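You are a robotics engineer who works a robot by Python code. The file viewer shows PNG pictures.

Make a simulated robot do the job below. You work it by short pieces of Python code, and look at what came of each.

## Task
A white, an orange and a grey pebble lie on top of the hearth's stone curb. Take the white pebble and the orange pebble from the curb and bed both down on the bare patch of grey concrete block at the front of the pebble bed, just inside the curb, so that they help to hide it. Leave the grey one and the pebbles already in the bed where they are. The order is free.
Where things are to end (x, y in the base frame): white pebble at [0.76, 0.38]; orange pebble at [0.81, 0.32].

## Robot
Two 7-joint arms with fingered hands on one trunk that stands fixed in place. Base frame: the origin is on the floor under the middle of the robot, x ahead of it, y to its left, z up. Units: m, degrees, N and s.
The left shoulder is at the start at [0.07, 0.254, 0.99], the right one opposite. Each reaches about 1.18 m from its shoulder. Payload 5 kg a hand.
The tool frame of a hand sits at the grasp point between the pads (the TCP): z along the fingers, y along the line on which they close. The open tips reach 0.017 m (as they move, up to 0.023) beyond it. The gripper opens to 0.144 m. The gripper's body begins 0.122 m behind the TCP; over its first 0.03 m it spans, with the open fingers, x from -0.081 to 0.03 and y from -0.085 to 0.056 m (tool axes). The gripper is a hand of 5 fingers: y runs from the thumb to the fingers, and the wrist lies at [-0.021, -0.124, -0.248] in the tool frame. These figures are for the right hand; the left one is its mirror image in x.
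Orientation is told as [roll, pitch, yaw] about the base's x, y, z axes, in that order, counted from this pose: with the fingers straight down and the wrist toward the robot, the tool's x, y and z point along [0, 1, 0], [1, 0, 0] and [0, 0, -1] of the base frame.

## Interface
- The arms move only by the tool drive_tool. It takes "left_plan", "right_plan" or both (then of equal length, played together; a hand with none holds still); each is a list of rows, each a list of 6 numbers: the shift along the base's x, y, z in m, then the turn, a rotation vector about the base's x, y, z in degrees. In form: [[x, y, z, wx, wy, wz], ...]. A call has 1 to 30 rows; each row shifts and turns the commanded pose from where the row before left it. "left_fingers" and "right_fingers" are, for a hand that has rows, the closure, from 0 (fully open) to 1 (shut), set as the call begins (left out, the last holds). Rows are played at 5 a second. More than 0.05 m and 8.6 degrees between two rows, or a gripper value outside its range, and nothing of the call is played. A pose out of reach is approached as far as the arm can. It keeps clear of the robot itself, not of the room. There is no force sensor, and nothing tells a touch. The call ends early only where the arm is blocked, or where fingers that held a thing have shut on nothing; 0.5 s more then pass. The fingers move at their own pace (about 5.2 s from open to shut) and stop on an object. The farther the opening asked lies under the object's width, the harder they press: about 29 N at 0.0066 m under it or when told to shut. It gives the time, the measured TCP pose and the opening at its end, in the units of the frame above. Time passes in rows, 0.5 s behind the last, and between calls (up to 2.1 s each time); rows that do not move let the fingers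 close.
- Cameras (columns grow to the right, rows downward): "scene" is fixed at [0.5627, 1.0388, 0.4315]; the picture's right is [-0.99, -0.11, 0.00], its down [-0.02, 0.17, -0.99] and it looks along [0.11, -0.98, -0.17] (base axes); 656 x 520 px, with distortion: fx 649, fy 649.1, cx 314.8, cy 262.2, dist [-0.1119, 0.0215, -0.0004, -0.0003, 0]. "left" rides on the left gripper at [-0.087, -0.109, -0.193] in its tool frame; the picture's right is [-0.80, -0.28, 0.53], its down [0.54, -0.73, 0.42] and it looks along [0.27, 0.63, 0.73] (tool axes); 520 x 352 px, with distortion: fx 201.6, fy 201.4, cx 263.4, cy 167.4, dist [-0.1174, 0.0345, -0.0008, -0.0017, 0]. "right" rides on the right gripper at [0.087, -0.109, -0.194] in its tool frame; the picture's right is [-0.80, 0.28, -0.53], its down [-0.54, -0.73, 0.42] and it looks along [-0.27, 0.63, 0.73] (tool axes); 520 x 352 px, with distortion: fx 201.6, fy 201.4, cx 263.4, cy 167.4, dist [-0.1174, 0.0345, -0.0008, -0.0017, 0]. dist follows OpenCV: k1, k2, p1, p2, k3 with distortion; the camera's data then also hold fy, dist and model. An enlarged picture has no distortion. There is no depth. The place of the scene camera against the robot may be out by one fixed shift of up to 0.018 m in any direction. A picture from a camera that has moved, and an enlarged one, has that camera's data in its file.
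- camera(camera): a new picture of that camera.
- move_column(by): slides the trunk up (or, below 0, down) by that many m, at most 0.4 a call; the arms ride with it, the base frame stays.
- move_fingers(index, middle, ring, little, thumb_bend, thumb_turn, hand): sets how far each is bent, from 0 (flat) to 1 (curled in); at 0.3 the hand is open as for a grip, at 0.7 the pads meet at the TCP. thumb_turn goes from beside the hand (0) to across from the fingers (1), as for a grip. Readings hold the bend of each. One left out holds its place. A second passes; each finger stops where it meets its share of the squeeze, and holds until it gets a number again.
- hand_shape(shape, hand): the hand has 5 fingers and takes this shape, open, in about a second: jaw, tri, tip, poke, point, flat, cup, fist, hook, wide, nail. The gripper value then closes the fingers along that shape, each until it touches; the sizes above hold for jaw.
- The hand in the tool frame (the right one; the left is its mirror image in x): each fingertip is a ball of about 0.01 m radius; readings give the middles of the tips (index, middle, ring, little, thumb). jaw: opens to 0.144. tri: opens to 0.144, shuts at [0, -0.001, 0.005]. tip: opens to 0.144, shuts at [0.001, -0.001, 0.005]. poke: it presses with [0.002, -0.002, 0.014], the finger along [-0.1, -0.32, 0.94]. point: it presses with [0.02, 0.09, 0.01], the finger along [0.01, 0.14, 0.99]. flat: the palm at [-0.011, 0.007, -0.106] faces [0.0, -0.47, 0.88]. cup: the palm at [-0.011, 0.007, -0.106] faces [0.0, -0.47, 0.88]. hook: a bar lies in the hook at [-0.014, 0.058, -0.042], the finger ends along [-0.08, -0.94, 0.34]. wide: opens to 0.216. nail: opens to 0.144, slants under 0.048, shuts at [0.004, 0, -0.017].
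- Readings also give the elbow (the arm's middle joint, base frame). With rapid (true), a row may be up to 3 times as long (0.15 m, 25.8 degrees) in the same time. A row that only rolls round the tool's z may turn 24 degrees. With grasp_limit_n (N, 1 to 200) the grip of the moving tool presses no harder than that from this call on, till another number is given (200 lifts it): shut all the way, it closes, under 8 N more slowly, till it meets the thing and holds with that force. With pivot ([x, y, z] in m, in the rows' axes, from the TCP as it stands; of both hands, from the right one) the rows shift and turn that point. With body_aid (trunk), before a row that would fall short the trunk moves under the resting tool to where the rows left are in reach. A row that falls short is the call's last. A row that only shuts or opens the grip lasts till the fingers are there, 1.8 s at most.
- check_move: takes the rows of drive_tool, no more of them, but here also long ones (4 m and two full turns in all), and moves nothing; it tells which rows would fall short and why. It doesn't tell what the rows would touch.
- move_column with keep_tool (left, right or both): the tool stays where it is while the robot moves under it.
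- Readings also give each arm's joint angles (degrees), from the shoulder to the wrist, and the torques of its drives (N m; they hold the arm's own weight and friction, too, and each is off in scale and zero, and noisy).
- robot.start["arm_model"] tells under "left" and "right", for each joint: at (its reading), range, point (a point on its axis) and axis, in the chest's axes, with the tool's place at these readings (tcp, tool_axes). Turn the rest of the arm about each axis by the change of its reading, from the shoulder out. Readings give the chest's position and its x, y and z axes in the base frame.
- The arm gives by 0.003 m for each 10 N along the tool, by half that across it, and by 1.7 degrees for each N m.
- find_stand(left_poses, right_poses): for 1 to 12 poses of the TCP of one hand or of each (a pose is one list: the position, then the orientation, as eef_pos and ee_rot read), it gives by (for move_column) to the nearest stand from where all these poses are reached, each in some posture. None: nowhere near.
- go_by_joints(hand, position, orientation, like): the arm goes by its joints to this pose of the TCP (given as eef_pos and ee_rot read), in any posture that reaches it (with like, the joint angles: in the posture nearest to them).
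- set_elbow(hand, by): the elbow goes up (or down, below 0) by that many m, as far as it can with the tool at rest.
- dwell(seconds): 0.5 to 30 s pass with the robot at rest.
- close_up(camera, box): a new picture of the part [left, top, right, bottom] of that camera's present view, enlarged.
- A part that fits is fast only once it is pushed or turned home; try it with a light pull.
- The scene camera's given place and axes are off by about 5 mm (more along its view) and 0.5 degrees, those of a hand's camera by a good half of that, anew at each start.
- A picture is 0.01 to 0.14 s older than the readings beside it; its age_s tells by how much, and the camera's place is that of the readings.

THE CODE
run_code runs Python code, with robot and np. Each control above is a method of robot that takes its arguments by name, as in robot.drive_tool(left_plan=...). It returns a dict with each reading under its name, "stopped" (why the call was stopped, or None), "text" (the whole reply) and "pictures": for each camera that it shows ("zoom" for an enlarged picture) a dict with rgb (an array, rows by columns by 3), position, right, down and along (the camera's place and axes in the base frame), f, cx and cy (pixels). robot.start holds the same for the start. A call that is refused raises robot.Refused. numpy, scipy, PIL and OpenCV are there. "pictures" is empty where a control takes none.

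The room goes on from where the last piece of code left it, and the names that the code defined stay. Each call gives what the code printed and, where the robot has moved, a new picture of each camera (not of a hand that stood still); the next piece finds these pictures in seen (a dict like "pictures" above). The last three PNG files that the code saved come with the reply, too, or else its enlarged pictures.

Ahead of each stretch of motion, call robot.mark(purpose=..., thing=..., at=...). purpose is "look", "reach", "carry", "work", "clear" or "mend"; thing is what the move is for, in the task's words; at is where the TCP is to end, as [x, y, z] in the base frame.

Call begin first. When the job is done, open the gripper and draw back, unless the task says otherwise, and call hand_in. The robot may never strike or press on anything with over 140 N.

Request:
begin()

```text
The code runs in /workdir/runs/start0.
t: 0.0
left_eef_pos: [0.4886, 0.4611, 0.4392]
left_ee_rot: [-0.1, 0.2, -0.1]
left_finger_gap: 0.1436
left_shape: jaw
left_bend: [0.3, 0.3, 0.3, 0.3, 0.3, 0.97]
left_fingertips: [[-0.0093, 0.0813, 0.0049], [0.0166, 0.0826, 0.0063], [0.0393, 0.0827, 0.0004], [0.0604, 0.0796, -0.0271], [-0.0003, -0.0836, 0.0029]]
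left_joint angles: [-30.2, 50.5, 8.2, 125.2, 31.2, -55.2, 26.9]
left_joint torques: [10.09, 17.02, 11.21, 13.86, -1.21, 1.64, 0.29]
left_elbow: [-0.0466, 0.6188, 0.716]
right_eef_pos: [0.7636, -0.1742, 0.4458]
right_ee_rot: [-0.1, 0.1, 0.1]
right_finger_gap: 0.1434
right_shape: jaw
right_bend: [0.3, 0.3, 0.3, 0.3, 0.3, 0.97]
right_fingertips: [[0.0095, 0.0815, 0.0052], [-0.0158, 0.0823, 0.0059], [-0.0394, 0.0825, 0.0003], [-0.061, 0.08, -0.0265], [0.0003, -0.0831, 0.0032]]
right_joint angles: [22.3, 19.9, -28.0, 98.6, 10.2, -76.1, 30.2]
right_joint torques: [35.87, 3.13, 8.57, 18.35, -0.91, 2.2, 0.01]
right_elbow: [0.271, -0.3986, 0.5885]
trunk travel left (down, up): [-0.087, 0.853]
chest position: [0.0035, 0.0024, 0.9896]
chest axes: [[1.0, 0.0004, -0.0035], [-0.0004, 1.0, -0.0014], [0.0035, 0.0014, 1.0]]
at 0 s; pictures: scene, right, left
```

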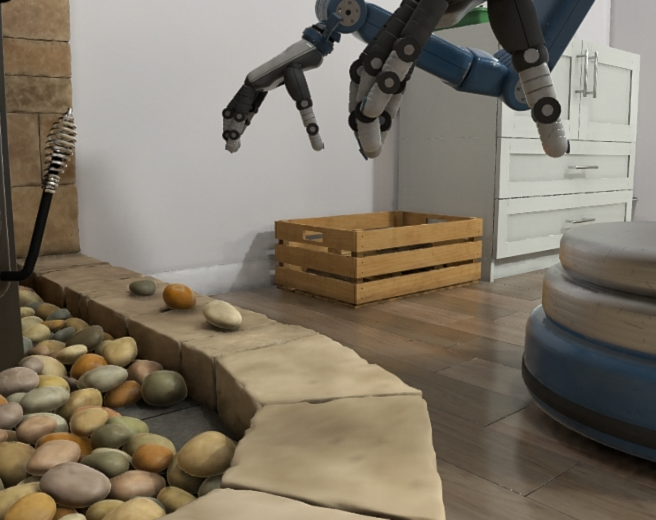

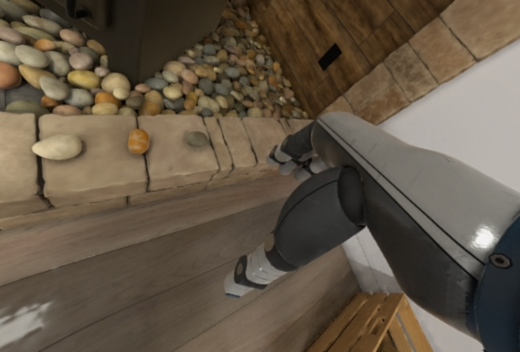

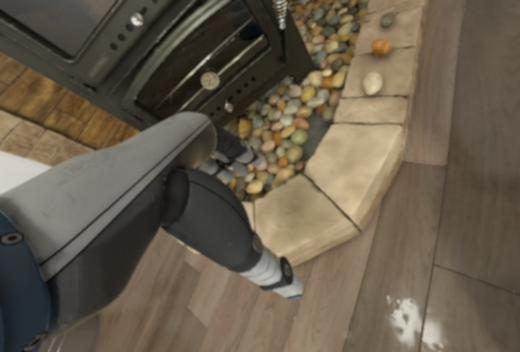

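```python
import numpy as np, cv2
from PIL import Image
S=robot.start
print(S.keys())
for k,p in S['pictures'].items():
    print(k,{a:(b if a!='rgb' else b.shape) for a,b in p.items()})
print(S['arm_model'])
Z={}
def zoom(cam,box,name):
    r=robot.close_up(camera=cam,box=box)
    p=r['pictures']['zoom']; Z[name]=p
    Image.fromarray(p['rgb']).save(name+'.png')
    print(name,{a:(b if a!='rgb' else b.shape) for a,b in p.items()})
    return p
zoom('scene',[110,255,260,350],'s_peb')
zoom('scene',[60,330,300,510],'s_patch')
zoom('right',[10,70,230,200],'r_peb')
```

```text
dict_keys(['stopped', 'text', 't', 'left_eef_pos', 'left_ee_rot', 'left_finger_gap', 'left_shape', 'left_bend', 'left_fingertips', 'left_joint angles', 'left_joint torques', 'left_elbow', 'right_eef_pos', 'right_ee_rot', 'right_finger_gap', 'right_shape', 'right_bend', 'right_fingertips', 'right_joint angles', 'right_joint torques', 'right_elbow', 'trunk travel left (down, up)', 'chest position', 'chest axes', 'pictures', 'arm_model'])
scene {'position': array([0.5627, 1.0388, 0.4315]), 'right': array([-0.9942, -0.1078,  0.    ]), 'down': array([-0.0182,  0.1679, -0.9856]), 'along': array([ 0.1063, -0.9799, -0.1689]), 'f': 649.0, 'cx': 314.8, 'cy': 262.2, 'fy': 649.1, 'dist': array([-0.1119,  0.0215, -0.0004, -0.0003,  0.    ]), 'model': 'radial', 'age_s': 0.088, 'rgb': (520, 656, 3)}
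right {'position': array([ 0.6528, -0.0865,  0.6394]), 'right': array([ 0.2857, -0.7948,  0.5354]), 'down': array([-0.7256, -0.5443, -0.4209]), 'along': array([ 0.626 , -0.2683, -0.7323]), 'f': 201.6, 'cx': 263.4, 'cy': 167.4, 'fy': 201.4, 'dist': array([-0.1174,  0.0345, -0.0008, -0.0017,  0.    ]), 'model': 'radial', 'age_s': 0.032, 'rgb': (352, 520, 3)}
left {'position': array([0.3797, 0.3747, 0.6318]), 'right': array([-0.2827, -0.7974, -0.533 ]), 'down': array([-0.7272,  0.5406, -0.423 ]), 'along': array([ 0.6255,  0.268 , -0.7328]), 'f': 201.6, 'cx': 263.4, 'cy': 167.4, 'fy': 201.4, 'dist': array([-0.1174,  0.0345, -0.0008, -0.0017,  0.    ]), 'model': 'radial', 'age_s': 0.03, 'rgb': (352, 520, 3)}
{'left': {'at': [-30.2, 50.53, 8.18, 125.22, 31.18, -55.22, 26.9], 'range': [[-66.0, 170.0], [-23.0, 147.0], [-147.0, 147.0], [2.0, 144.0], [-164.0, 164.0], [-115.0, 115.0], [-172.0, 172.0]], 'point': [[0.0665, 0.1703, 0.0009], [0.0665, 0.2523, 0.001], [0.0219, 0.3608, -0.0761], [-0.0501, 0.6172, -0.2702], [0.0876, 0.5899, -0.2954], [0.3603, 0.4808, -0.2982], [0.3937, 0.4809, -0.342]], 'axis': [[0.0, -1.0, -0.0014], [0.866, 0.0007, -0.5], [0.3178, -0.7727, 0.5494], [-0.2589, -0.6282, -0.7337], [-0.9285, 0.3713, 0.0097], [-0.3594, -0.8914, -0.2761], [-0.6067, -0.0017, 0.795]], 'slides': [False, False, False, False, False, False, False], 'tcp': [0.4861, 0.46, -0.5457], 'tool_axes': [[-0.0003, 1.0, 0.0018], [1.0, 0.0003, 0.0061], [0.0061, 0.0018, -1.0]]}, 'right': {'at': [22.29, 19.95, -28.04, 98.65, 10.15, -76.07, 30.16], 'range': [[-66.0, 170.0], [-23.0, 147.0], [-147.0, 147.0], [2.0, 144.0], [-164.0, 164.0], [-115.0, 115.0], [-172.0, 172.0]], 'point': [[0.0665, -0.1731, 0.0004], [0.0665, -0.2551, 0.0003], [0.117, -0.3028, -0.1217], [0.2656, -0.3987, -0.3997], [0.3951, -0.3407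, -0.3849], [0.6339, -0.1974, -0.2913], [0.6673, -0.1973, -0.335]], 'axis': [[0.0, -1.0, -0.0014], [-0.9239, 0.0005, -0.3825], [0.3596, -0.34, -0.869], [0.3192, -0.8303, 0.4569], [0.8128, 0.4878, 0.3185], [0.4001, -0.8648, 0.3034], [0.6066, 0.0017, -0.795]], 'slides': [False, False, False, False, False, False, False], 'tcp': [0.7597, -0.1756, -0.5387], 'tool_axes': [[-0.0008, 1.0, 0.0016], [1.0, 0.0008, 0.006], [0.006, 0.0016, -1.0]]}}
s_peb {'position': array([0.5627, 1.0388, 0.4315]), 'right': array([-0.9942, -0.1078,  0.    ]), 'down': array([-0.0182,  0.1679, -0.9856]), 'along': array([ 0.1063, -0.9799, -0.1689]), 'f': 2789.4, 'cx': 891.8, 'cy': 84.7, 'age_s': 0.088, 'rgb': (521, 656, 3)}
s_patch {'position': array([0.5627, 1.0388, 0.4315]), 'right': array([-0.9942, -0.1078,  0.    ]), 'down': array([-0.0182,  0.1679, -0.9856]), 'along': array([ 0.1063, -0.9799, -0.1689]), 'f': 1711.3, 'cx': 695.1, 'cy': -167.3, 'age_s': 0.088, 'rgb': (521, 656, 3)}
r_peb {'position': array([ 0.6528, -0.0865,  0.6394]), 'right': array([ 0.2857, -0.7948,  0.5354]), 'down': array([-0.7256, -0.5443, -0.4209]), 'along': array([ 0.626 , -0.2683, -0.7323]), 'f': 427.4, 'cx': 591.1, 'cy': 250.7, 'age_s': 0.032, 'rgb': (353, 520, 3)}
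at 0 s; pictures: s_peb.png, s_patch.png, r_peb.png
```

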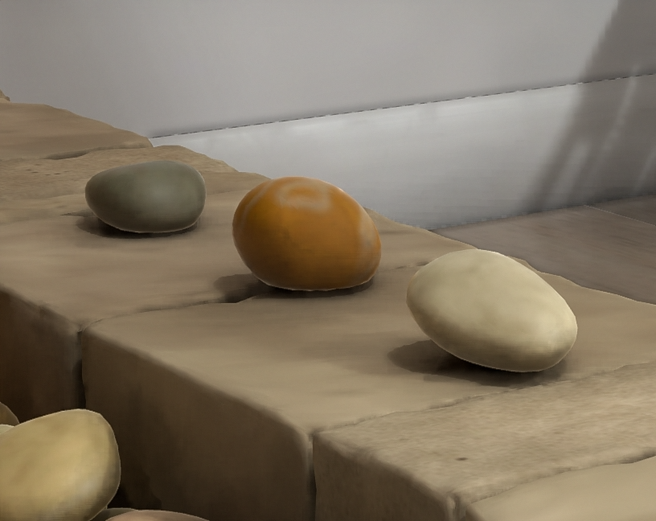

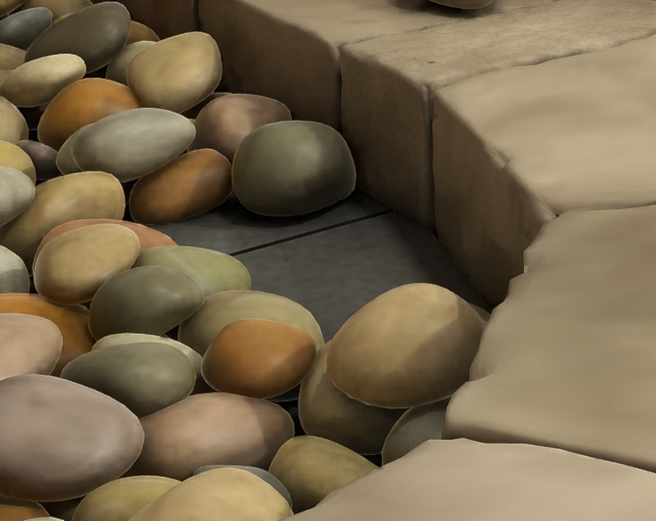

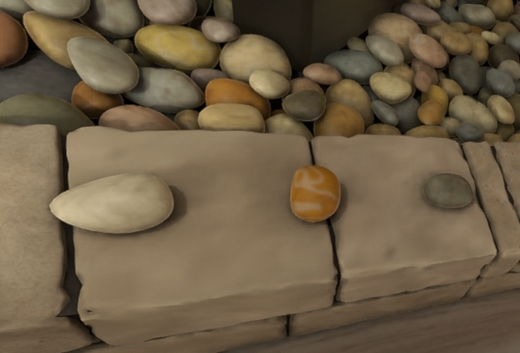

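```python
zoom('left',[330,0,430,110],'l_peb')
zoom('left',[260,80,380,190],'l_patch')
zoom('right',[20,110,170,180],'r_peb2')
```

```text
l_peb {'position': array([0.3797, 0.3747, 0.6318]), 'right': array([-0.2827, -0.7974, -0.533 ]), 'down': array([-0.7272,  0.5406, -0.423 ]), 'along': array([ 0.6255,  0.268 , -0.7328]), 'f': 558.1, 'cx': -92.1, 'cy': 515.6, 'age_s': 0.03, 'rgb': (353, 520, 3)}
l_patch {'position': array([0.3797, 0.3747, 0.6318]), 'right': array([-0.2827, -0.7974, -0.533 ]), 'down': array([-0.7272,  0.5406, -0.423 ]), 'along': array([ 0.6255,  0.268 , -0.7328]), 'f': 611.0, 'cx': 76.9, 'cy': 281.2, 'age_s': 0.03, 'rgb': (353, 520, 3)}
r_peb2 {'position': array([ 0.6528, -0.0865,  0.6394]), 'right': array([ 0.2857, -0.7948,  0.5354]), 'down': array([-0.7256, -0.5443, -0.4209]), 'along': array([ 0.626 , -0.2683, -0.7323]), 'f': 606.7, 'cx': 807.6, 'cy': 250.0, 'age_s': 0.032, 'rgb': (353, 520, 3)}
at 0 s; pictures: l_peb.png, l_patch.png, r_peb2.png
```

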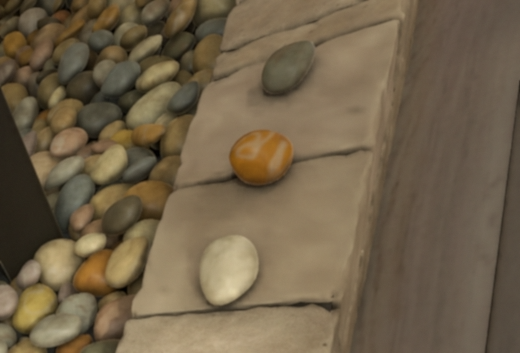

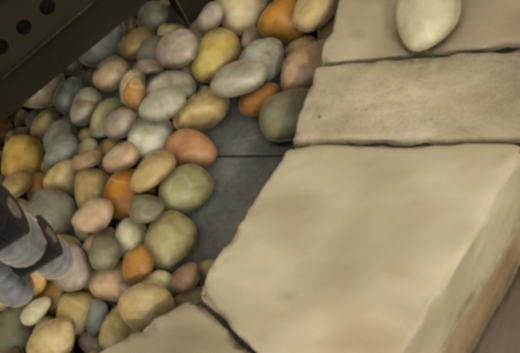

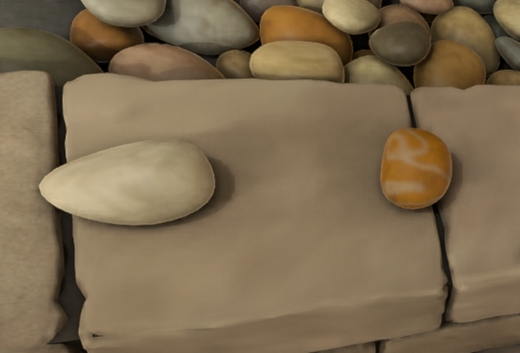

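```python
def ray(p,u,v):
    fy=p.get('fy',p['f'])
    if 'dist' in p and p['dist'] is not None:
        K=np.array([[p['f'],0,p['cx']],[0,fy,p['cy']],[0,0,1]])
        x,y=cv2.undistortPointsIter(np.array([[[u,v]]],float),K,np.array(p['dist']),None,None,(3,100,1e-9))[0,0]
    else: x,y=(u-p['cx'])/p['f'],(v-p['cy'])/fy
    d=x*np.array(p['right'])+y*np.array(p['down'])+np.array(p['along'])
    return np.array(p['position']),d/np.linalg.norm(d)
def proj(p,X):
    X=np.atleast_2d(X)-np.array(p['position'])
    c=np.stack([X@p['right'],X@p['down'],X@p['along']],1)
    x=c[:,0]/c[:,2];y=c[:,1]/c[:,2]
    if 'dist' in p and p['dist'] is not None:
        k1,k2,p1,p2,k3=p['dist'];r2=x*x+y*y
        k=1+k1*r2+k2*r2**2+k3*r2**3
        x,y=x*k+2*p1*x*y+p2*(r2+2*x*x),y*k+p1*(r2+2*y*y)+2*p2*x*y
    return np.stack([p['f']*x+p['cx'],p.get('fy',p['f'])*y+p['cy']],1)
def tri(obs):
    A=np.zeros((3,3));b=np.zeros(3)
    R=[ray(Z[n] if isinstance(n,str) else n,u,v) for n,u,v in obs]
    for o,d in R:
        M=np.eye(3)-np.outer(d,d);A+=M;b+=M@o
    X=np.linalg.solve(A,b)
    return X.round(4),[round(float(np.linalg.norm(np.cross(X-o,d))),4) for o,d in R]
def onz(p,u,v,z):
    if isinstance(p,str):p=Z[p]
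    o,d=ray(p,u,v);return o+d*(z-o[2])/d[2]
print('white',tri([('s_peb',491,311),('l_peb',229,269),('r_peb2',131,183)]))
print('white LR',tri([('l_peb',229,269),('r_peb2',131,183)]))
print('orange',tri([('s_peb',307,235),('l_peb',261,157),('r_peb2',415,168)]))
print('orange LR',tri([('l_peb',261,157),('r_peb2',415,168)]))
print('grey',tri([('s_peb',145,197),('l_peb',288,68),('r_peb',448,191)]))
print('corner',tri([('s_peb',314,433),('l_peb',129,320),('r_peb2',55,76)]))
print('corner2',tri([('s_patch',433,91),('l_patch',293,147)]))
print('corner3',tri([('s_patch',556,214),('l_patch',203,299)]))
print('green',tri([('s_patch',293,168),('l_patch',288,116)]))
print('or in bed',tri([('s_patch',181,186),('l_patch',259,100),('r_peb',97,99)]))
print('salmon',tri([('s_patch',110,245),('l_patch',191,147)]))
for z in [0.04,0.06,0.08,0.1,0.12]:
    print(z,onz('s_patch',232,254,z).round(3),onz('s_patch',392,211,z).round(3),onz('l_patch',218,156,z).round(3),onz('l_patch',283,155,z).round(3))
```

```text
white (array([0.7891, 0.1508, 0.1941]), [0.007, 0.0053, 0.0023])
white LR (array([0.7884, 0.1514, 0.1884]), [0.0007, 0.0007])
orange (array([0.8861, 0.0526, 0.1965]), [0.005, 0.0053, 0.0007])
orange LR (array([0.8872, 0.0524, 0.1911]), [0.0022, 0.0022])
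grey (array([ 0.9871, -0.0469,  0.1871]), [0.0055, 0.006, 0.0008])
corner (array([0.827 , 0.2344, 0.1754]), [0.0056, 0.0057, 0.0027])
corner2 (array([0.7602, 0.3016, 0.1789]), [0.0046, 0.0046])
corner3 (array([0.6758, 0.438 , 0.1784]), [0.0056, 0.0056])
green (array([0.8375, 0.2782, 0.1303]), [0.0037, 0.0037])
or in bed (array([0.8931, 0.2833, 0.118 ]), [0.0054, 0.0056, 0.0031])
salmon (array([0.8841, 0.3751, 0.1294]), [0.0048, 0.0048])
0.04 [0.916 0.174 0.04 ] [0.844 0.104 0.04 ] [0.925 0.354 0.04 ] [0.868 0.294 0.04 ]
0.06 [0.897 0.218 0.06 ] [0.83  0.152 0.06 ] [0.907 0.355 0.06 ] [0.851 0.297 0.06 ]
0.08 [0.879 0.262 0.08 ] [0.816 0.199 0.08 ] [0.888 0.355 0.08 ] [0.835 0.299 0.08 ]
0.1 [0.861 0.306 0.1  ] [0.801 0.247 0.1  ] [0.87  0.356 0.1  ] [0.818 0.302 0.1  ]
0.12 [0.843 0.35  0.12 ] [0.787 0.295 0.12 ] [0.852 0.357 0.12 ] [0.802 0.305 0.12 ]
at 0 s; pictures: none, as the robot has not moved
```

```python
from scipy.optimize import least_squares
from scipy.spatial.transform import Rotation as Rot
zoom('left',[355,62,392,102],'l_w')
zoom('left',[362,30,400,62],'l_o')
zoom('right',[115,120,162,162],'r_o')
zoom('right',[25,125,90,168],'r_w')
zoom('scene',[150,270,255,340],'s_wo')
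ims=[Z[n]['rgb'] for n in ['l_w','l_o','r_w','r_o']]
Image.fromarray(np.vstack([np.hstack(ims[:2]),np.hstack(ims[2:])])).save('four.png')
Image.fromarray(Z['s_wo']['rgb']).save('s_wo.png')
zoom('left',[220,20,440,240],'l_wide')
```

```text
l_w {'position': array([0.3797, 0.3747, 0.6318]), 'right': array([-0.2827, -0.7974, -0.533 ]), 'down': array([-0.7272,  0.5406, -0.423 ]), 'along': array([ 0.6255,  0.268 , -0.7328]), 'f': 1553.9, 'cx': -642.8, 'cy': 876.1, 'age_s': 0.03, 'rgb': (353, 520, 3)}
l_o {'position': array([0.3797, 0.3747, 0.6318]), 'right': array([-0.2827, -0.7974, -0.533 ]), 'down': array([-0.7272,  0.5406, -0.423 ]), 'along': array([ 0.6255,  0.268 , -0.7328]), 'f': 1824.1, 'cx': -894.9, 'cy': 1364.5, 'age_s': 0.03, 'rgb': (353, 520, 3)}
r_o {'position': array([ 0.6528, -0.0865,  0.6394]), 'right': array([ 0.2857, -0.7948,  0.5354]), 'down': array([-0.7256, -0.5443, -0.4209]), 'along': array([ 0.626 , -0.2683, -0.7323]), 'f': 1583.2, 'cx': 1288.1, 'cy': 395.9, 'age_s': 0.032, 'rgb': (353, 520, 3)}
r_w {'position': array([ 0.6528, -0.0865,  0.6394]), 'right': array([ 0.2857, -0.7948,  0.5354]), 'down': array([-0.7256, -0.5443, -0.4209]), 'along': array([ 0.626 , -0.2683, -0.7323]), 'f': 1371.3, 'cx': 1788.8, 'cy': 331.6, 'age_s': 0.032, 'rgb': (353, 520, 3)}
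s_wo {'position': array([0.5627, 1.0388, 0.4315]), 'right': array([-0.9942, -0.1078,  0.    ]), 'down': array([-0.0182,  0.1679, -0.9856]), 'along': array([ 0.1063, -0.9799, -0.1689]), 'f': 4002.2, 'cx': 1025.1, 'cy': -5.9, 'age_s': 0.088, 'rgb': (521, 656, 3)}
l_wide {'position': array([0.3797, 0.3747, 0.6318]), 'right': array([-0.2827, -0.7974, -0.533 ]), 'down': array([-0.7272,  0.5406, -0.423 ]), 'along': array([ 0.6255,  0.268 , -0.7328]), 'f': 291.5, 'cx': 150.5, 'cy': 237.1, 'age_s': 0.03, 'rgb': (353, 520, 3)}
at 0 s; pictures: four.png, s_wo.png, l_wide.png
```

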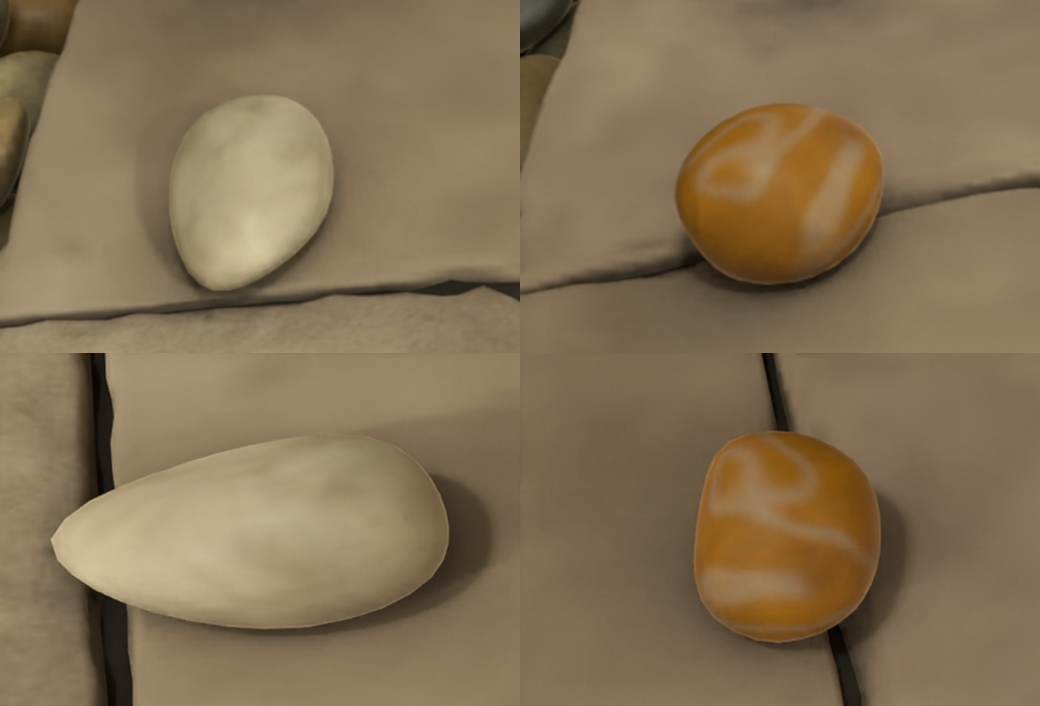

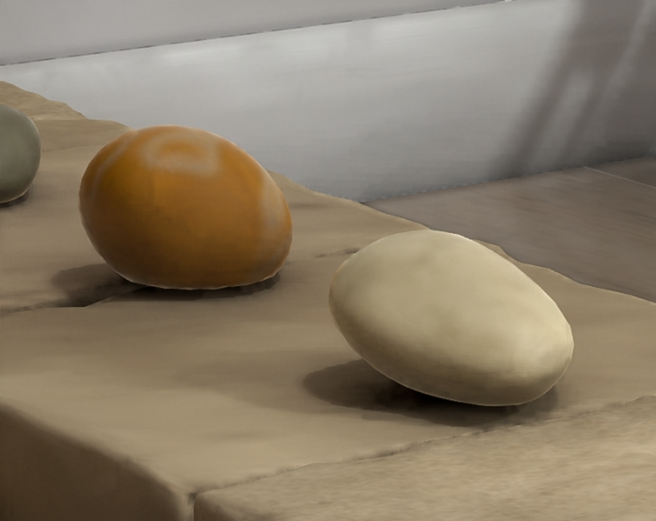

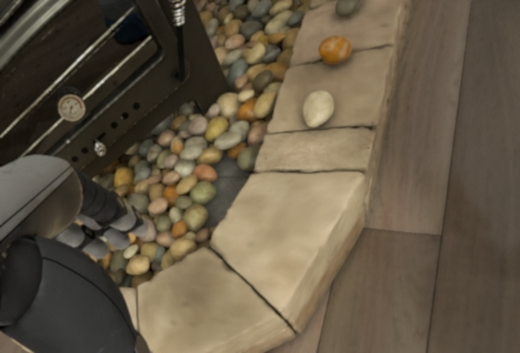

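```python
OW={'l_w':[(268,95),(295,101),(320,125),(333,165),(331,200),(318,232),(290,258),(255,280),(220,291),(195,280),(178,250),(169,205),(174,160),(195,122),(230,101)],
'r_w':[(52,188),(65,166),(100,143),(160,118),(230,96),(320,82),(370,86),(410,103),(438,137),(449,178),(440,212),(410,240),(350,265),(280,276),(200,270),(130,253),(85,230),(60,208)],
's_wo':[(329,295),(340,268),(370,244),(425,230),(470,238),(510,263),(550,299),(570,328),(573,355),(560,380),(530,401),(490,406),(440,399),(395,380),(355,350),(335,320)]}
OO={'l_o':[(156,195),(163,162),(195,128),(235,108),(275,103),(315,113),(350,137),(364,172),(358,215),(335,250),(295,276),(250,284),(205,273),(175,245)],
'r_o':[(250,78),(290,84),(330,106),(355,140),(361,180),(353,230),(330,262),(295,282),(258,289),(215,278),(186,255),(174,215),(178,160),(190,115),(215,88)],
's_wo':[(79,200),(88,168),(115,141),(160,125),(205,131),(245,154),(275,183),(291,225),(287,257),(268,279),(230,288),(180,290),(135,283),(105,260),(86,230)]}
def sil_res(c,ax,R,O,shift):
    out=[]
    M=(R/ax).T
    for n,pts in O.items():
        for u,v in pts:
            o,d=ray(Z[n],u,v)
            if n.startswith('s'):o=o+shift
            o2=M@(o-c);d2=M@d;d2/=np.linalg.norm(d2)
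            out.append((np.linalg.norm(np.cross(o2,d2))-1)*np.mean(ax))
    return out
def F(x):
    sh=x[18:21]
    return np.r_[sil_res(x[0:3],x[3:6],Rot.from_euler('xyz',x[6:9]).as_matrix(),OW,sh),sil_res(x[9:12],x[12:15],Rot.from_euler('xyz',x[15:18]).as_matrix(),OO,sh),sh*0.1,x[[6,7,15,16]]*0.003]
x0=np.r_[0.788,0.151,0.188,0.038,0.022,0.017,0,0,-0.9,0.887,0.052,0.19,0.028,0.02,0.02,0,0,0.6,0,0,-0.01]
r=least_squares(F,x0);x=r.x
print('white',x[:6].round(4),np.degrees(x[6:9]).round(1));print('orange',x[9:15].round(4),np.degrees(x[15:18]).round(1));print(x[18:].round(4),np.std(r.fun))
SH=x[18:].copy()
def shifted(p):
    q=dict(p);q['position']=np.array(p['position'])+SH;return q
def topview(p,z,x0=0.6,x1=1.05,y0=-0.05,y1=0.55,s=1500,grid=True):
    H=int((x1-x0)*s);W=int((y1-y0)*s)
    yy,xx=np.meshgrid(y1-np.arange(W)/s,x1-np.arange(H)/s)
    uv=proj(p,np.stack([xx.ravel(),yy.ravel(),np.full(xx.size,z)],1)).astype(np.float32)
    im=cv2.remap(np.ascontiguousarray(p['rgb']),uv[:,0].reshape(H,W),uv[:,1].reshape(H,W),cv2.INTER_CUBIC)
    if grid:
        for gx in np.arange(np.ceil(x0*20)/20,x1,0.05):
            v=int((x1-gx)*s);cv2.line(im,(0,v),(W,v),(0,255,255),1);cv2.putText(im,'%.2f'%gx,(2,v-2),0,0.4,(255,255,0),1)
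        for gy in np.arange(np.ceil(y0*20)/20,y1,0.05):
            u=int((y1-gy)*s);cv2.line(im,(u,0),(u,H),(0,255,255),1);cv2.putText(im,'%.2f'%gy,(u+2,12),0,0.4,(255,255,0),1)
    for t in [(0.76,0.38),(0.81,0.32)]:
        cv2.circle(im,(int((y1-t[1])*s),int((x1-t[0])*s)),5,(255,0,0),-1)
    return im
for n in ['s_peb','s_patch','s_wo']: Z[n+'S']=shifted(Z[n])
print('corner',tri([('s_pebS',314,433),('l_peb',129,320),('r_peb2',55,76)]))
print('corner2',tri([('s_patchS',433,91),('l_patch',293,147)]))
print('corner3',tri([('s_patchS',556,214),('l_patch',203,299)]))
print('green',tri([('s_patchS',293,168),('l_patch',288,116)]))
print('or in bed',tri([('s_patchS',181,186),('l_patch',259,100),('r_peb',97,99)]))
print('salmon',tri([('s_patchS',110,245),('l_patch',191,147)]))
print('lightgreen',tri([('s_patchS',190,278),('l_patch',186,187)]))
print('olive',tri([('s_patchS',250,330),('l_patch',171,239)]))
print('orange2',tri([('s_patchS',259,358),('l_patch',137,264)]))
print('big yellow',tri([('s_patchS',405,345),('l_patch',146,306)]))
for z in [0.09,0.1,0.11,0.12]:
    print(z,onz('s_patchS',232,254,z).round(3),onz('s_patchS',392,211,z).round(3),onz('l_patch',218,156,z).round(3),onz('l_patch',283,155,z).round(3))
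Image.fromarray(topview(Z['l_wide'],0.171)).save('top1.png')
Image.fromarray(np.hstack([topview(Z['l_patch'],0.125,0.68,0.95,0.2,0.52,2000),topview(Z['s_patchS'],0.105,0.68,0.95,0.2,0.52,2000)])).save('top2.png')
Image.fromarray(np.hstack([topview(Z['l_patch'],0.171,0.65,0.92,0.2,0.52,2000),topview(Z['s_patchS'],0.171,0.65,0.92,0.2,0.52,2000)])).save('top3.png')
```

```text
white [0.791  0.1507 0.1869 0.0354 0.0243 0.0183] [ 13.   -8.7 -38.3]
orange [0.8884 0.052  0.189  0.0293 0.0225 0.0213] [ -7.2 -25.9  29.1]
[-0.008   0.0202 -0.0066] 0.0011028450430692494
corner (array([0.8283, 0.2359, 0.1682]), [0.0011, 0.0008, 0.0016])
corner2 (array([0.7621, 0.3005, 0.1684]), [0.0007, 0.0007])
corner3 (array([0.6763, 0.4395, 0.1671]), [0.0001, 0.0001])
green (array([0.8413, 0.2766, 0.1185]), [0.0014, 0.0014])
or in bed (array([0.8957, 0.2856, 0.1094]), [0.001, 0.0005, 0.001])
salmon (array([0.8896, 0.3749, 0.1169]), [0.0001, 0.0001])
lightgreen (array([0.8419, 0.4032, 0.1171]), [0.0011, 0.0011])
olive (array([0.7977, 0.4458, 0.1147]), [0.0015, 0.0015])
orange2 (array([0.7805, 0.4882, 0.1274]), [0.0019, 0.0019])
big yellow (array([0.7218, 0.4962, 0.1388]), [0.0009, 0.0009])
0.09 [0.856 0.319 0.09 ] [0.796 0.259 0.09 ] [0.879 0.356 0.09 ] [0.826 0.301 0.09 ]
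0.1 [0.847 0.341 0.1  ] [0.789 0.283 0.1  ] [0.87  0.356 0.1  ] [0.818 0.302 0.1  ]
0.11 [0.838 0.363 0.11 ] [0.781 0.307 0.11 ] [0.861 0.356 0.11 ] [0.81  0.303 0.11 ]
0.12 [0.829 0.385 0.12 ] [0.774 0.331 0.12 ] [0.852 0.357 0.12 ] [0.802 0.305 0.12 ]
at 0 s; pictures: top1.png, top2.png, top3.png
```

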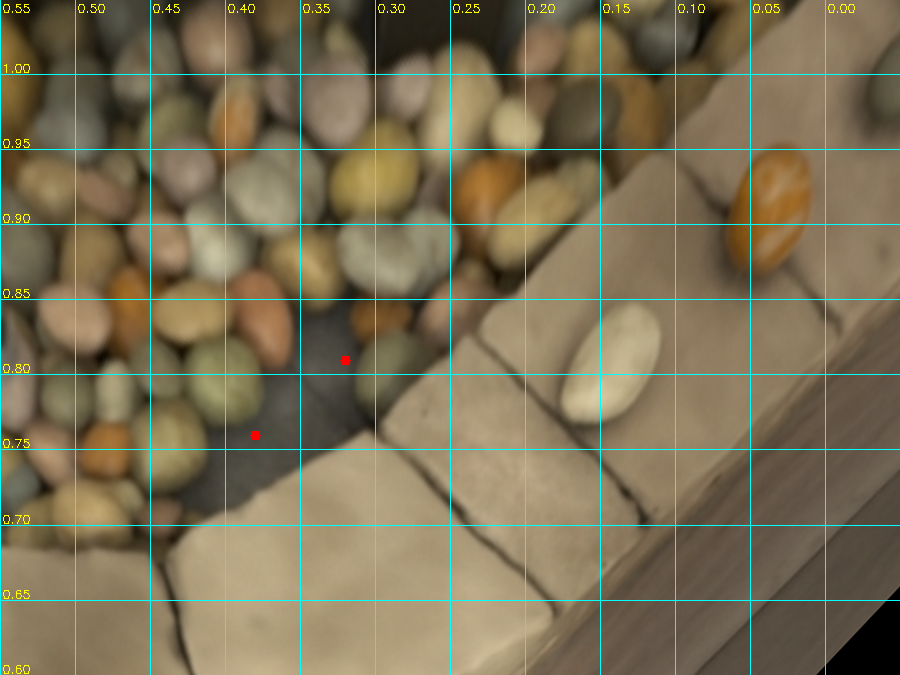

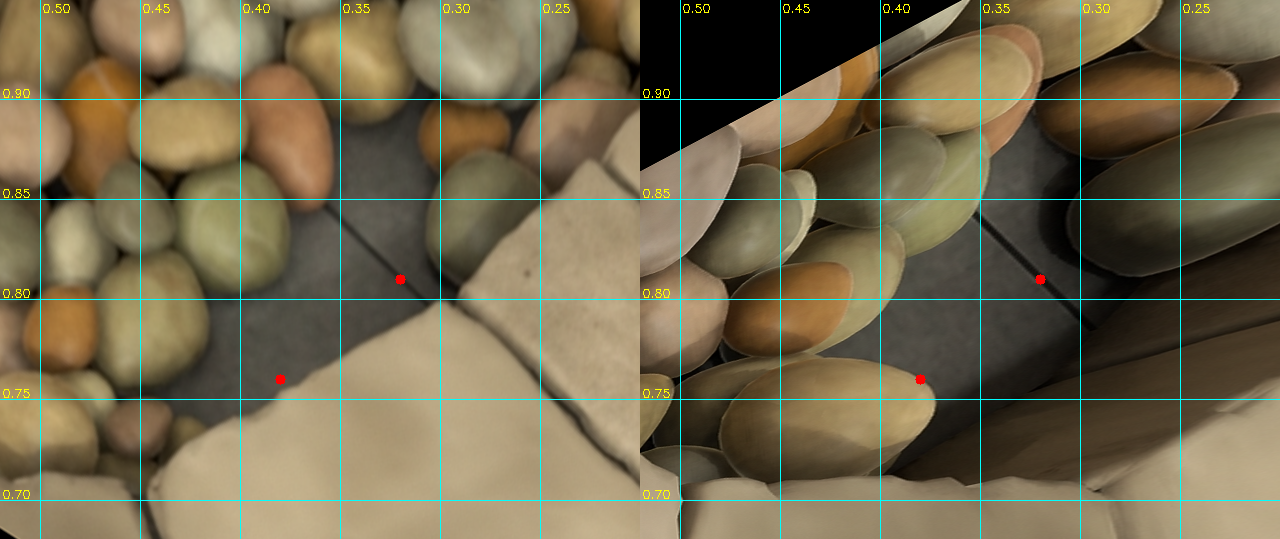

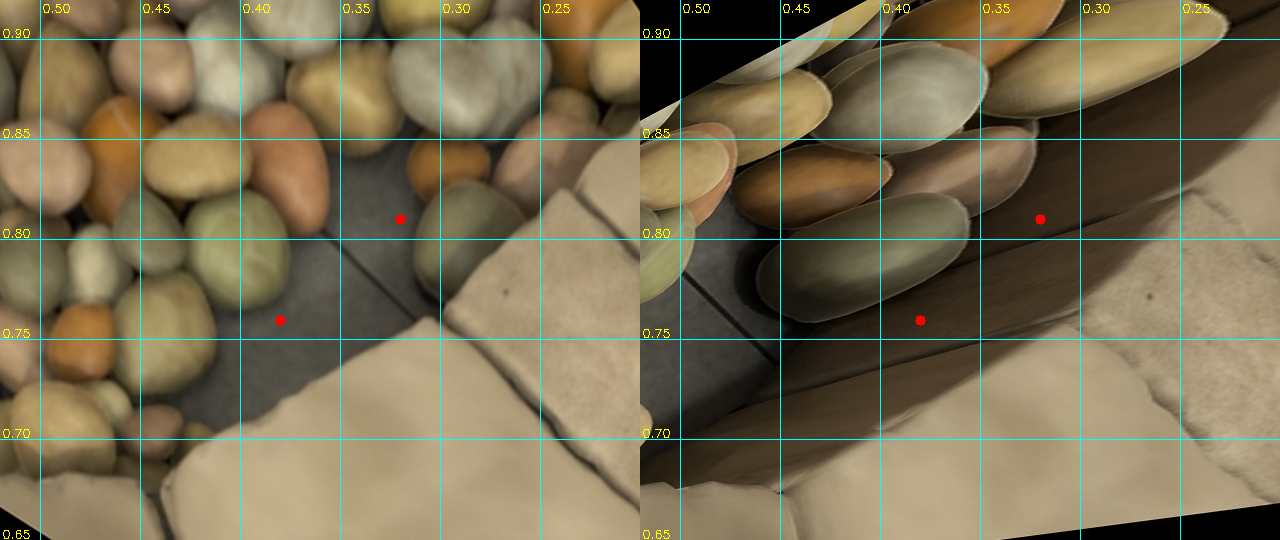

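```python
zoom('scene',[95,350,225,440],'s_n1')
zoom('scene',[130,400,260,500],'s_n2')
zoom('left',[285,105,340,150],'l_n1')
zoom('left',[270,140,325,188],'l_n2')
zoom('left',[240,0,330,90],'l_h')
zoom('scene',[0,90,140,390],'s_h')
zoom('right',[0,60,90,130],'r_n1')
zoom('right',[0,0,200,120],'r_h')
Image.fromarray(np.hstack([Z['s_n1']['rgb'],Z['s_n2']['rgb']])).save('a.png')
Image.fromarray(np.vstack([np.hstack([Z['l_n1']['rgb'],Z['l_n2']['rgb']]),np.hstack([Z['r_n1']['rgb'],Z['r_h']['rgb']])])).save('b.png')
c=np.zeros((521,656+520,3),np.uint8);c[:,:656]=Z['s_h']['rgb'];c[:353,656:]=Z['l_h']['rgb']
Image.fromarray(c).save('c.png')
```

```text
s_n1 {'position': array([0.5627, 1.0388, 0.4315]), 'right': array([-0.9942, -0.1078,  0.    ]), 'down': array([-0.0182,  0.1679, -0.9856]), 'along': array([ 0.1063, -0.9799, -0.1689]), 'f': 3167.8, 'cx': 1096.1, 'cy': -398.2, 'age_s': 0.088, 'rgb': (521, 656, 3)}
s_n2 {'position': array([0.5627, 1.0388, 0.4315]), 'right': array([-0.9942, -0.1078,  0.    ]), 'down': array([-0.0182,  0.1679, -0.9856]), 'along': array([ 0.1063, -0.9799, -0.1689]), 'f': 3172.0, 'cx': 925.5, 'cy': -674.3, 'age_s': 0.088, 'rgb': (521, 656, 3)}
l_n1 {'position': array([0.3797, 0.3747, 0.6318]), 'right': array([-0.2827, -0.7974, -0.533 ]), 'down': array([-0.7272,  0.5406, -0.423 ]), 'along': array([ 0.6255,  0.268 , -0.7328]), 'f': 1519.5, 'cx': -119.5, 'cy': 484.4, 'age_s': 0.03, 'rgb': (353, 520, 3)}
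l_n2 {'position': array([0.3797, 0.3747, 0.6318]), 'right': array([-0.2827, -0.7974, -0.533 ]), 'down': array([-0.7272,  0.5406, -0.423 ]), 'along': array([ 0.6255,  0.268 , -0.7328]), 'f': 1460.7, 'cx': 9.6, 'cy': 201.4, 'age_s': 0.03, 'rgb': (353, 520, 3)}
l_h {'position': array([0.3797, 0.3747, 0.6318]), 'right': array([-0.2827, -0.7974, -0.533 ]), 'down': array([-0.7272,  0.5406, -0.423 ]), 'along': array([ 0.6255,  0.268 , -0.7328]), 'f': 689.6, 'cx': 178.0, 'cy': 622.5, 'age_s': 0.03, 'rgb': (353, 520, 3)}
s_h {'position': array([0.5627, 1.0388, 0.4315]), 'right': array([-0.9942, -0.1078,  0.    ]), 'down': array([-0.0182,  0.1679, -0.9856]), 'along': array([ 0.1063, -0.9799, -0.1689]), 'f': 1090.4, 'cx': 609.6, 'cy': 299.2, 'age_s': 0.088, 'rgb': (521, 656, 3)}
r_n1 {'position': array([ 0.6528, -0.0865,  0.6394]), 'right': array([ 0.2857, -0.7948,  0.5354]), 'down': array([-0.7256, -0.5443, -0.4209]), 'along': array([ 0.626 , -0.2683, -0.7323]), 'f': 909.8, 'cx': 1333.0, 'cy': 534.7, 'age_s': 0.032, 'rgb': (353, 520, 3)}
r_h {'position': array([ 0.6528, -0.0865,  0.6394]), 'right': array([ 0.2857, -0.7948,  0.5354]), 'down': array([-0.7256, -0.5443, -0.4209]), 'along': array([ 0.626 , -0.2683, -0.7323]), 'f': 468.1, 'cx': 669.4, 'cy': 447.2, 'age_s': 0.032, 'rgb': (353, 520, 3)}
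at 0 s; pictures: a.png, b.png, c.png
```

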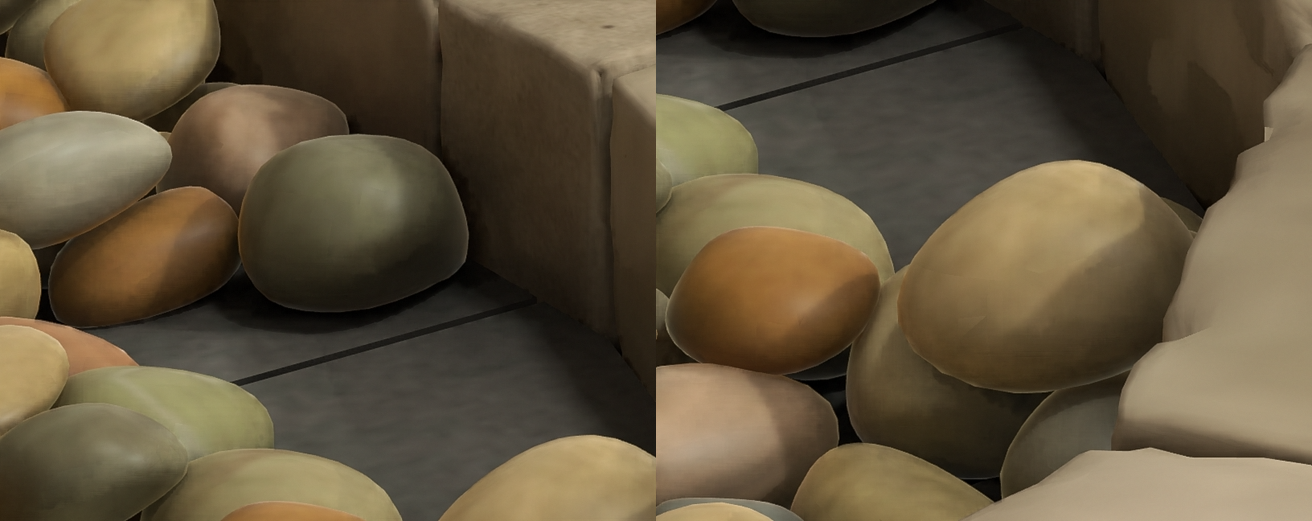

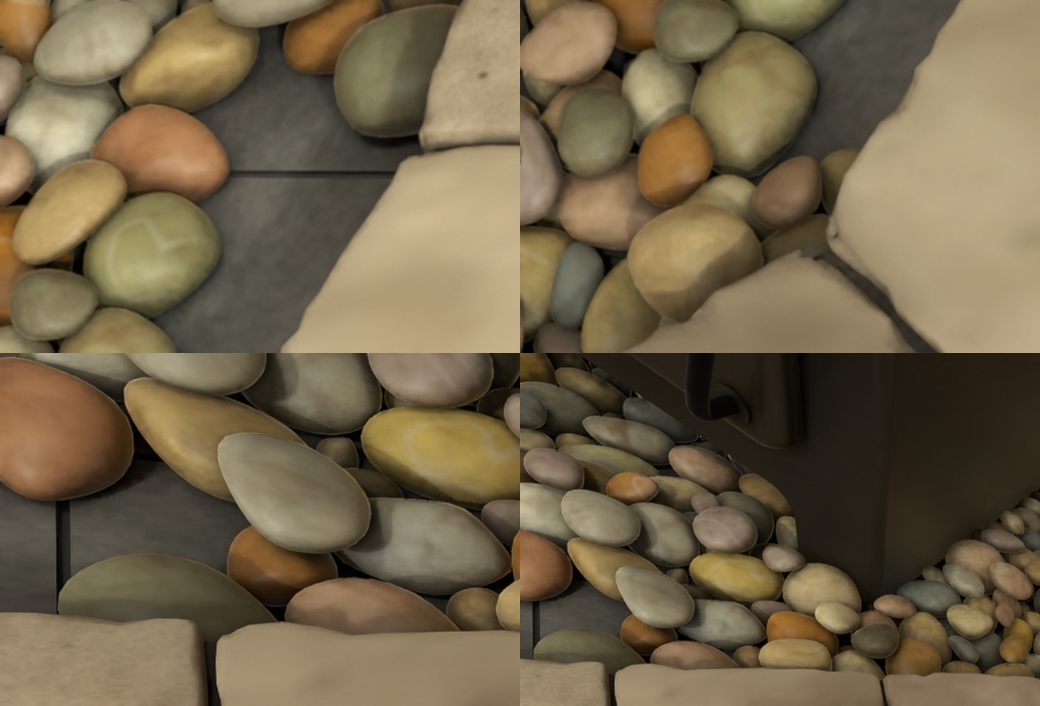

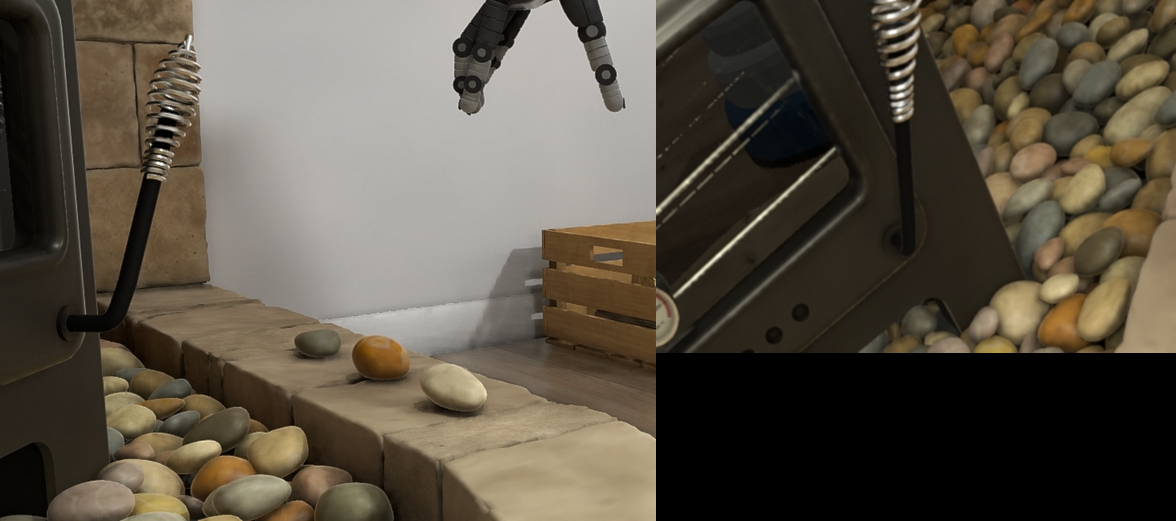

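```python
for n in ['s_n1','s_n2','s_h']: Z[n+'S']=shifted(Z[n])
print('spring bottom',tri([('s_hS',153,179),('l_h',247,121)]))
print('handle bend',tri([('s_hS',113,320),('l_h',252,247),('r_h',180,55)]))
o,d=ray(Z['s_hS'],189,37);print('top',o+d*(0.315-o[1])/d[1])
print('corner A',tri([('s_n1S',603,73),('l_n1',421,150)]))
print('corner B',tri([('s_pebS',314,433),('r_n1',206,275),('l_peb',129,320)]))
for z in [0.09,0.095,0.1]:
    a=[onz('s_n1S',240,382,z),onz('s_n1S',535,301,z),onz('l_n1',235,174,z),onz('l_n1',392,175,z),onz('r_n1',63,152,z),onz('r_n1',63,230,z)]
    print(z,[round(p[0]-p[1],4) for p in a])
print('wall foot',[onz('s_n1S',u,v,0.096).round(3) for u,v in [(470,262),(537,300),(618,345),(655,400)]],[onz('s_n2S',u,v,0.096).round(3) for u,v in [(447,70),(500,150),(545,205)]])
print('wall top',[onz('l_n1',u,v,0.168).round(3) for u,v in [(462,5),(421,148),(402,160),(345,260),(283,350)]],[onz('l_n2',u,v,0.168).round(3) for u,v in [(440,3),(385,105),(330,180),(307,240)]])
NB={'green':({'s_n1':[(238,235),(245,190),(275,155),(330,136),(400,137),(440,160),(465,210),(467,258),(430,290),(360,310),(290,308),(252,280)],'l_n1':[(334,85),(342,48),(375,18),(420,5),(455,6),(345,120),(380,138),(415,134)],'r_n1':[(59,255),(75,222),(130,201),(190,208),(240,232),(275,263)]},[0.841,0.277,0.118]),
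'lgreen':({'l_n1':[(83,262),(100,222),(135,196),(175,194),(208,213),(221,245),(205,280),(165,313),(130,313),(95,293)],'s_n1':[(70,375),(130,366),(190,368),(240,386),(268,412),(274,445)]},[0.842,0.403,0.117]),
'olive':({'l_n2':[(172,115),(180,70),(215,36),(250,31),(285,55),(298,90),(285,135),(255,168),(225,178),(195,165)],'s_n2':[(5,200),(50,177),(110,174),(170,191),(215,228),(236,270)]},[0.798,0.446,0.115]),
'salmon':({'l_n1':[(92,150),(115,118),(150,104),(195,118),(225,150),(228,180),(205,199)],'r_n1':[(5,5),(60,17),(110,48),(133,90),(120,125),(60,147),(10,135)],'s_n1':[(5,317),(60,325),(110,343),(137,365)]},[0.889,0.375,0.117]),
'or':({'l_n1':[(283,45),(295,65),(325,74),(290,25)],'s_n1':[(49,295),(60,255),(170,190),(205,187),(235,215),(238,270),(190,303),(120,325),(70,322)],'r_n1':[(227,205),(240,235),(240,178),(336,210)]},[0.895,0.286,0.11]),
'bigy':({'s_n2':[(241,310),(262,250),(320,195),(390,162),(445,165),(500,195),(535,235),(470,372),(400,391),(320,383),(260,350)],'l_n2':[(108,262),(125,225),(165,204),(210,207),(238,235),(242,265),(160,320),(125,300)]},[0.722,0.496,0.139])}
ELL={}
for k,(O,c0) in NB.items():
    f=lambda x:np.r_[sil_res(x[:3],x[3:6],Rot.from_euler('xyz',x[6:9]).as_matrix(),O,SH),x[6:8]*0.004,(x[3:6]-[0.033,0.027,0.02])*0.1]
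    best=min([least_squares(f,np.r_[c0,0.033,0.027,0.02,0,0,a]) for a in (-1,0,1)],key=lambda r:r.cost)
    ELL[k]=best.x;print(k,best.x[:6].round(4),np.degrees(best.x[6:]).round(0),round(np.std(best.fun),4))
print('pink',onz('l_n2',267,192,0.115),'small',onz('l_n2',325,180,0.11),tri([('l_n2',325,165),('s_n2S',520,215)]))
zoom('scene',[200,0,380,170],'s_rh')
zoom('scene',[330,0,600,180],'s_lh')
```

```text
spring bottom (array([0.9917, 0.2637, 0.3733]), [0.0015, 0.0015])
handle bend (array([1.0111, 0.3043, 0.2751]), [0.0034, 0.0009, 0.0035])
top [0.93038705 0.315      0.4766489 ]
corner A (array([0.7632, 0.2995, 0.1689]), [0.0009, 0.0009])
corner B (array([0.8284, 0.2356, 0.168 ]), [0.0011, 0.0015, 0.0008])
0.09 [np.float64(0.5369), np.float64(0.5374), np.float64(0.5228), np.float64(0.5224), np.float64(0.5125), np.float64(0.5122)]
0.095 [np.float64(0.5214), np.float64(0.5219), np.float64(0.518), np.float64(0.5176), np.float64(0.5146), np.float64(0.5143)]
0.1 [np.float64(0.5058), np.float64(0.5063), np.float64(0.5132), np.float64(0.5129), np.float64(0.5166), np.float64(0.5164)]
wall foot [array([0.817, 0.248, 0.096]), array([0.791, 0.272, 0.096]), array([0.762, 0.299, 0.096]), array([0.744, 0.332, 0.096])] [array([0.762, 0.299, 0.096]), array([0.736, 0.346, 0.096]), array([0.719, 0.374, 0.096])]
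wall top [array([0.811, 0.255, 0.168]), array([0.764, 0.299, 0.168]), array([0.764, 0.307, 0.168]), array([0.74 , 0.344, 0.168]), array([0.721, 0.38 , 0.168])] [array([0.737, 0.352, 0.168]), array([0.711, 0.39 , 0.168]), array([0.695, 0.422, 0.168]), array([0.678, 0.44 , 0.168])]
green [0.842  0.2714 0.1156 0.0367 0.03   0.0241] [  4. -20.  81.] 0.0009
lgreen [0.8475 0.4048 0.1116 0.0318 0.0299 0.0158] [-1. -4. 34.] 0.0004
olive [0.8032 0.4483 0.1049 0.0355 0.0311 0.0221] [-10.  -2. -25.] 0.0005
salmon [0.8905 0.3787 0.115  0.0326 0.0266 0.014 ] [ 12. -13.  28.] 0.0008
or [0.8951 0.2813 0.1073 0.0287 0.0182 0.016 ] [ 2.  5. 58.] 0.0006
bigy [0.7208 0.496  0.1383 0.0303 0.0252 0.0177] [-13.   0.  53.] 0.001
pink [0.74369414 0.45247434 0.115     ] small [0.73623678 0.42919438 0.11      ] (array([0.7206, 0.4248, 0.1238]), [0.0103, 0.0103])
s_rh {'position': array([0.5627, 1.0388, 0.4315]), 'right': array([-0.9942, -0.1078,  0.    ]), 'down': array([-0.0182,  0.1679, -0.9856]), 'along': array([ 0.1063, -0.9799, -0.1689]), 'f': 1927.6, 'cx': 403.3, 'cy': 795.3, 'age_s': 0.088, 'rgb': (521, 656, 3)}
s_lh {'position': array([0.5627, 1.0388, 0.4315]), 'right': array([-0.9942, -0.1078,  0.    ]), 'down': array([-0.0182,  0.1679, -0.9856]), 'along': array([ 0.1063, -0.9799, -0.1689]), 'f': 1509.9, 'cx': -35.5, 'cy': 670.4, 'age_s': 0.088, 'rgb': (521, 656, 3)}
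at 0 s; pictures: s_rh.png, s_lh.png
```

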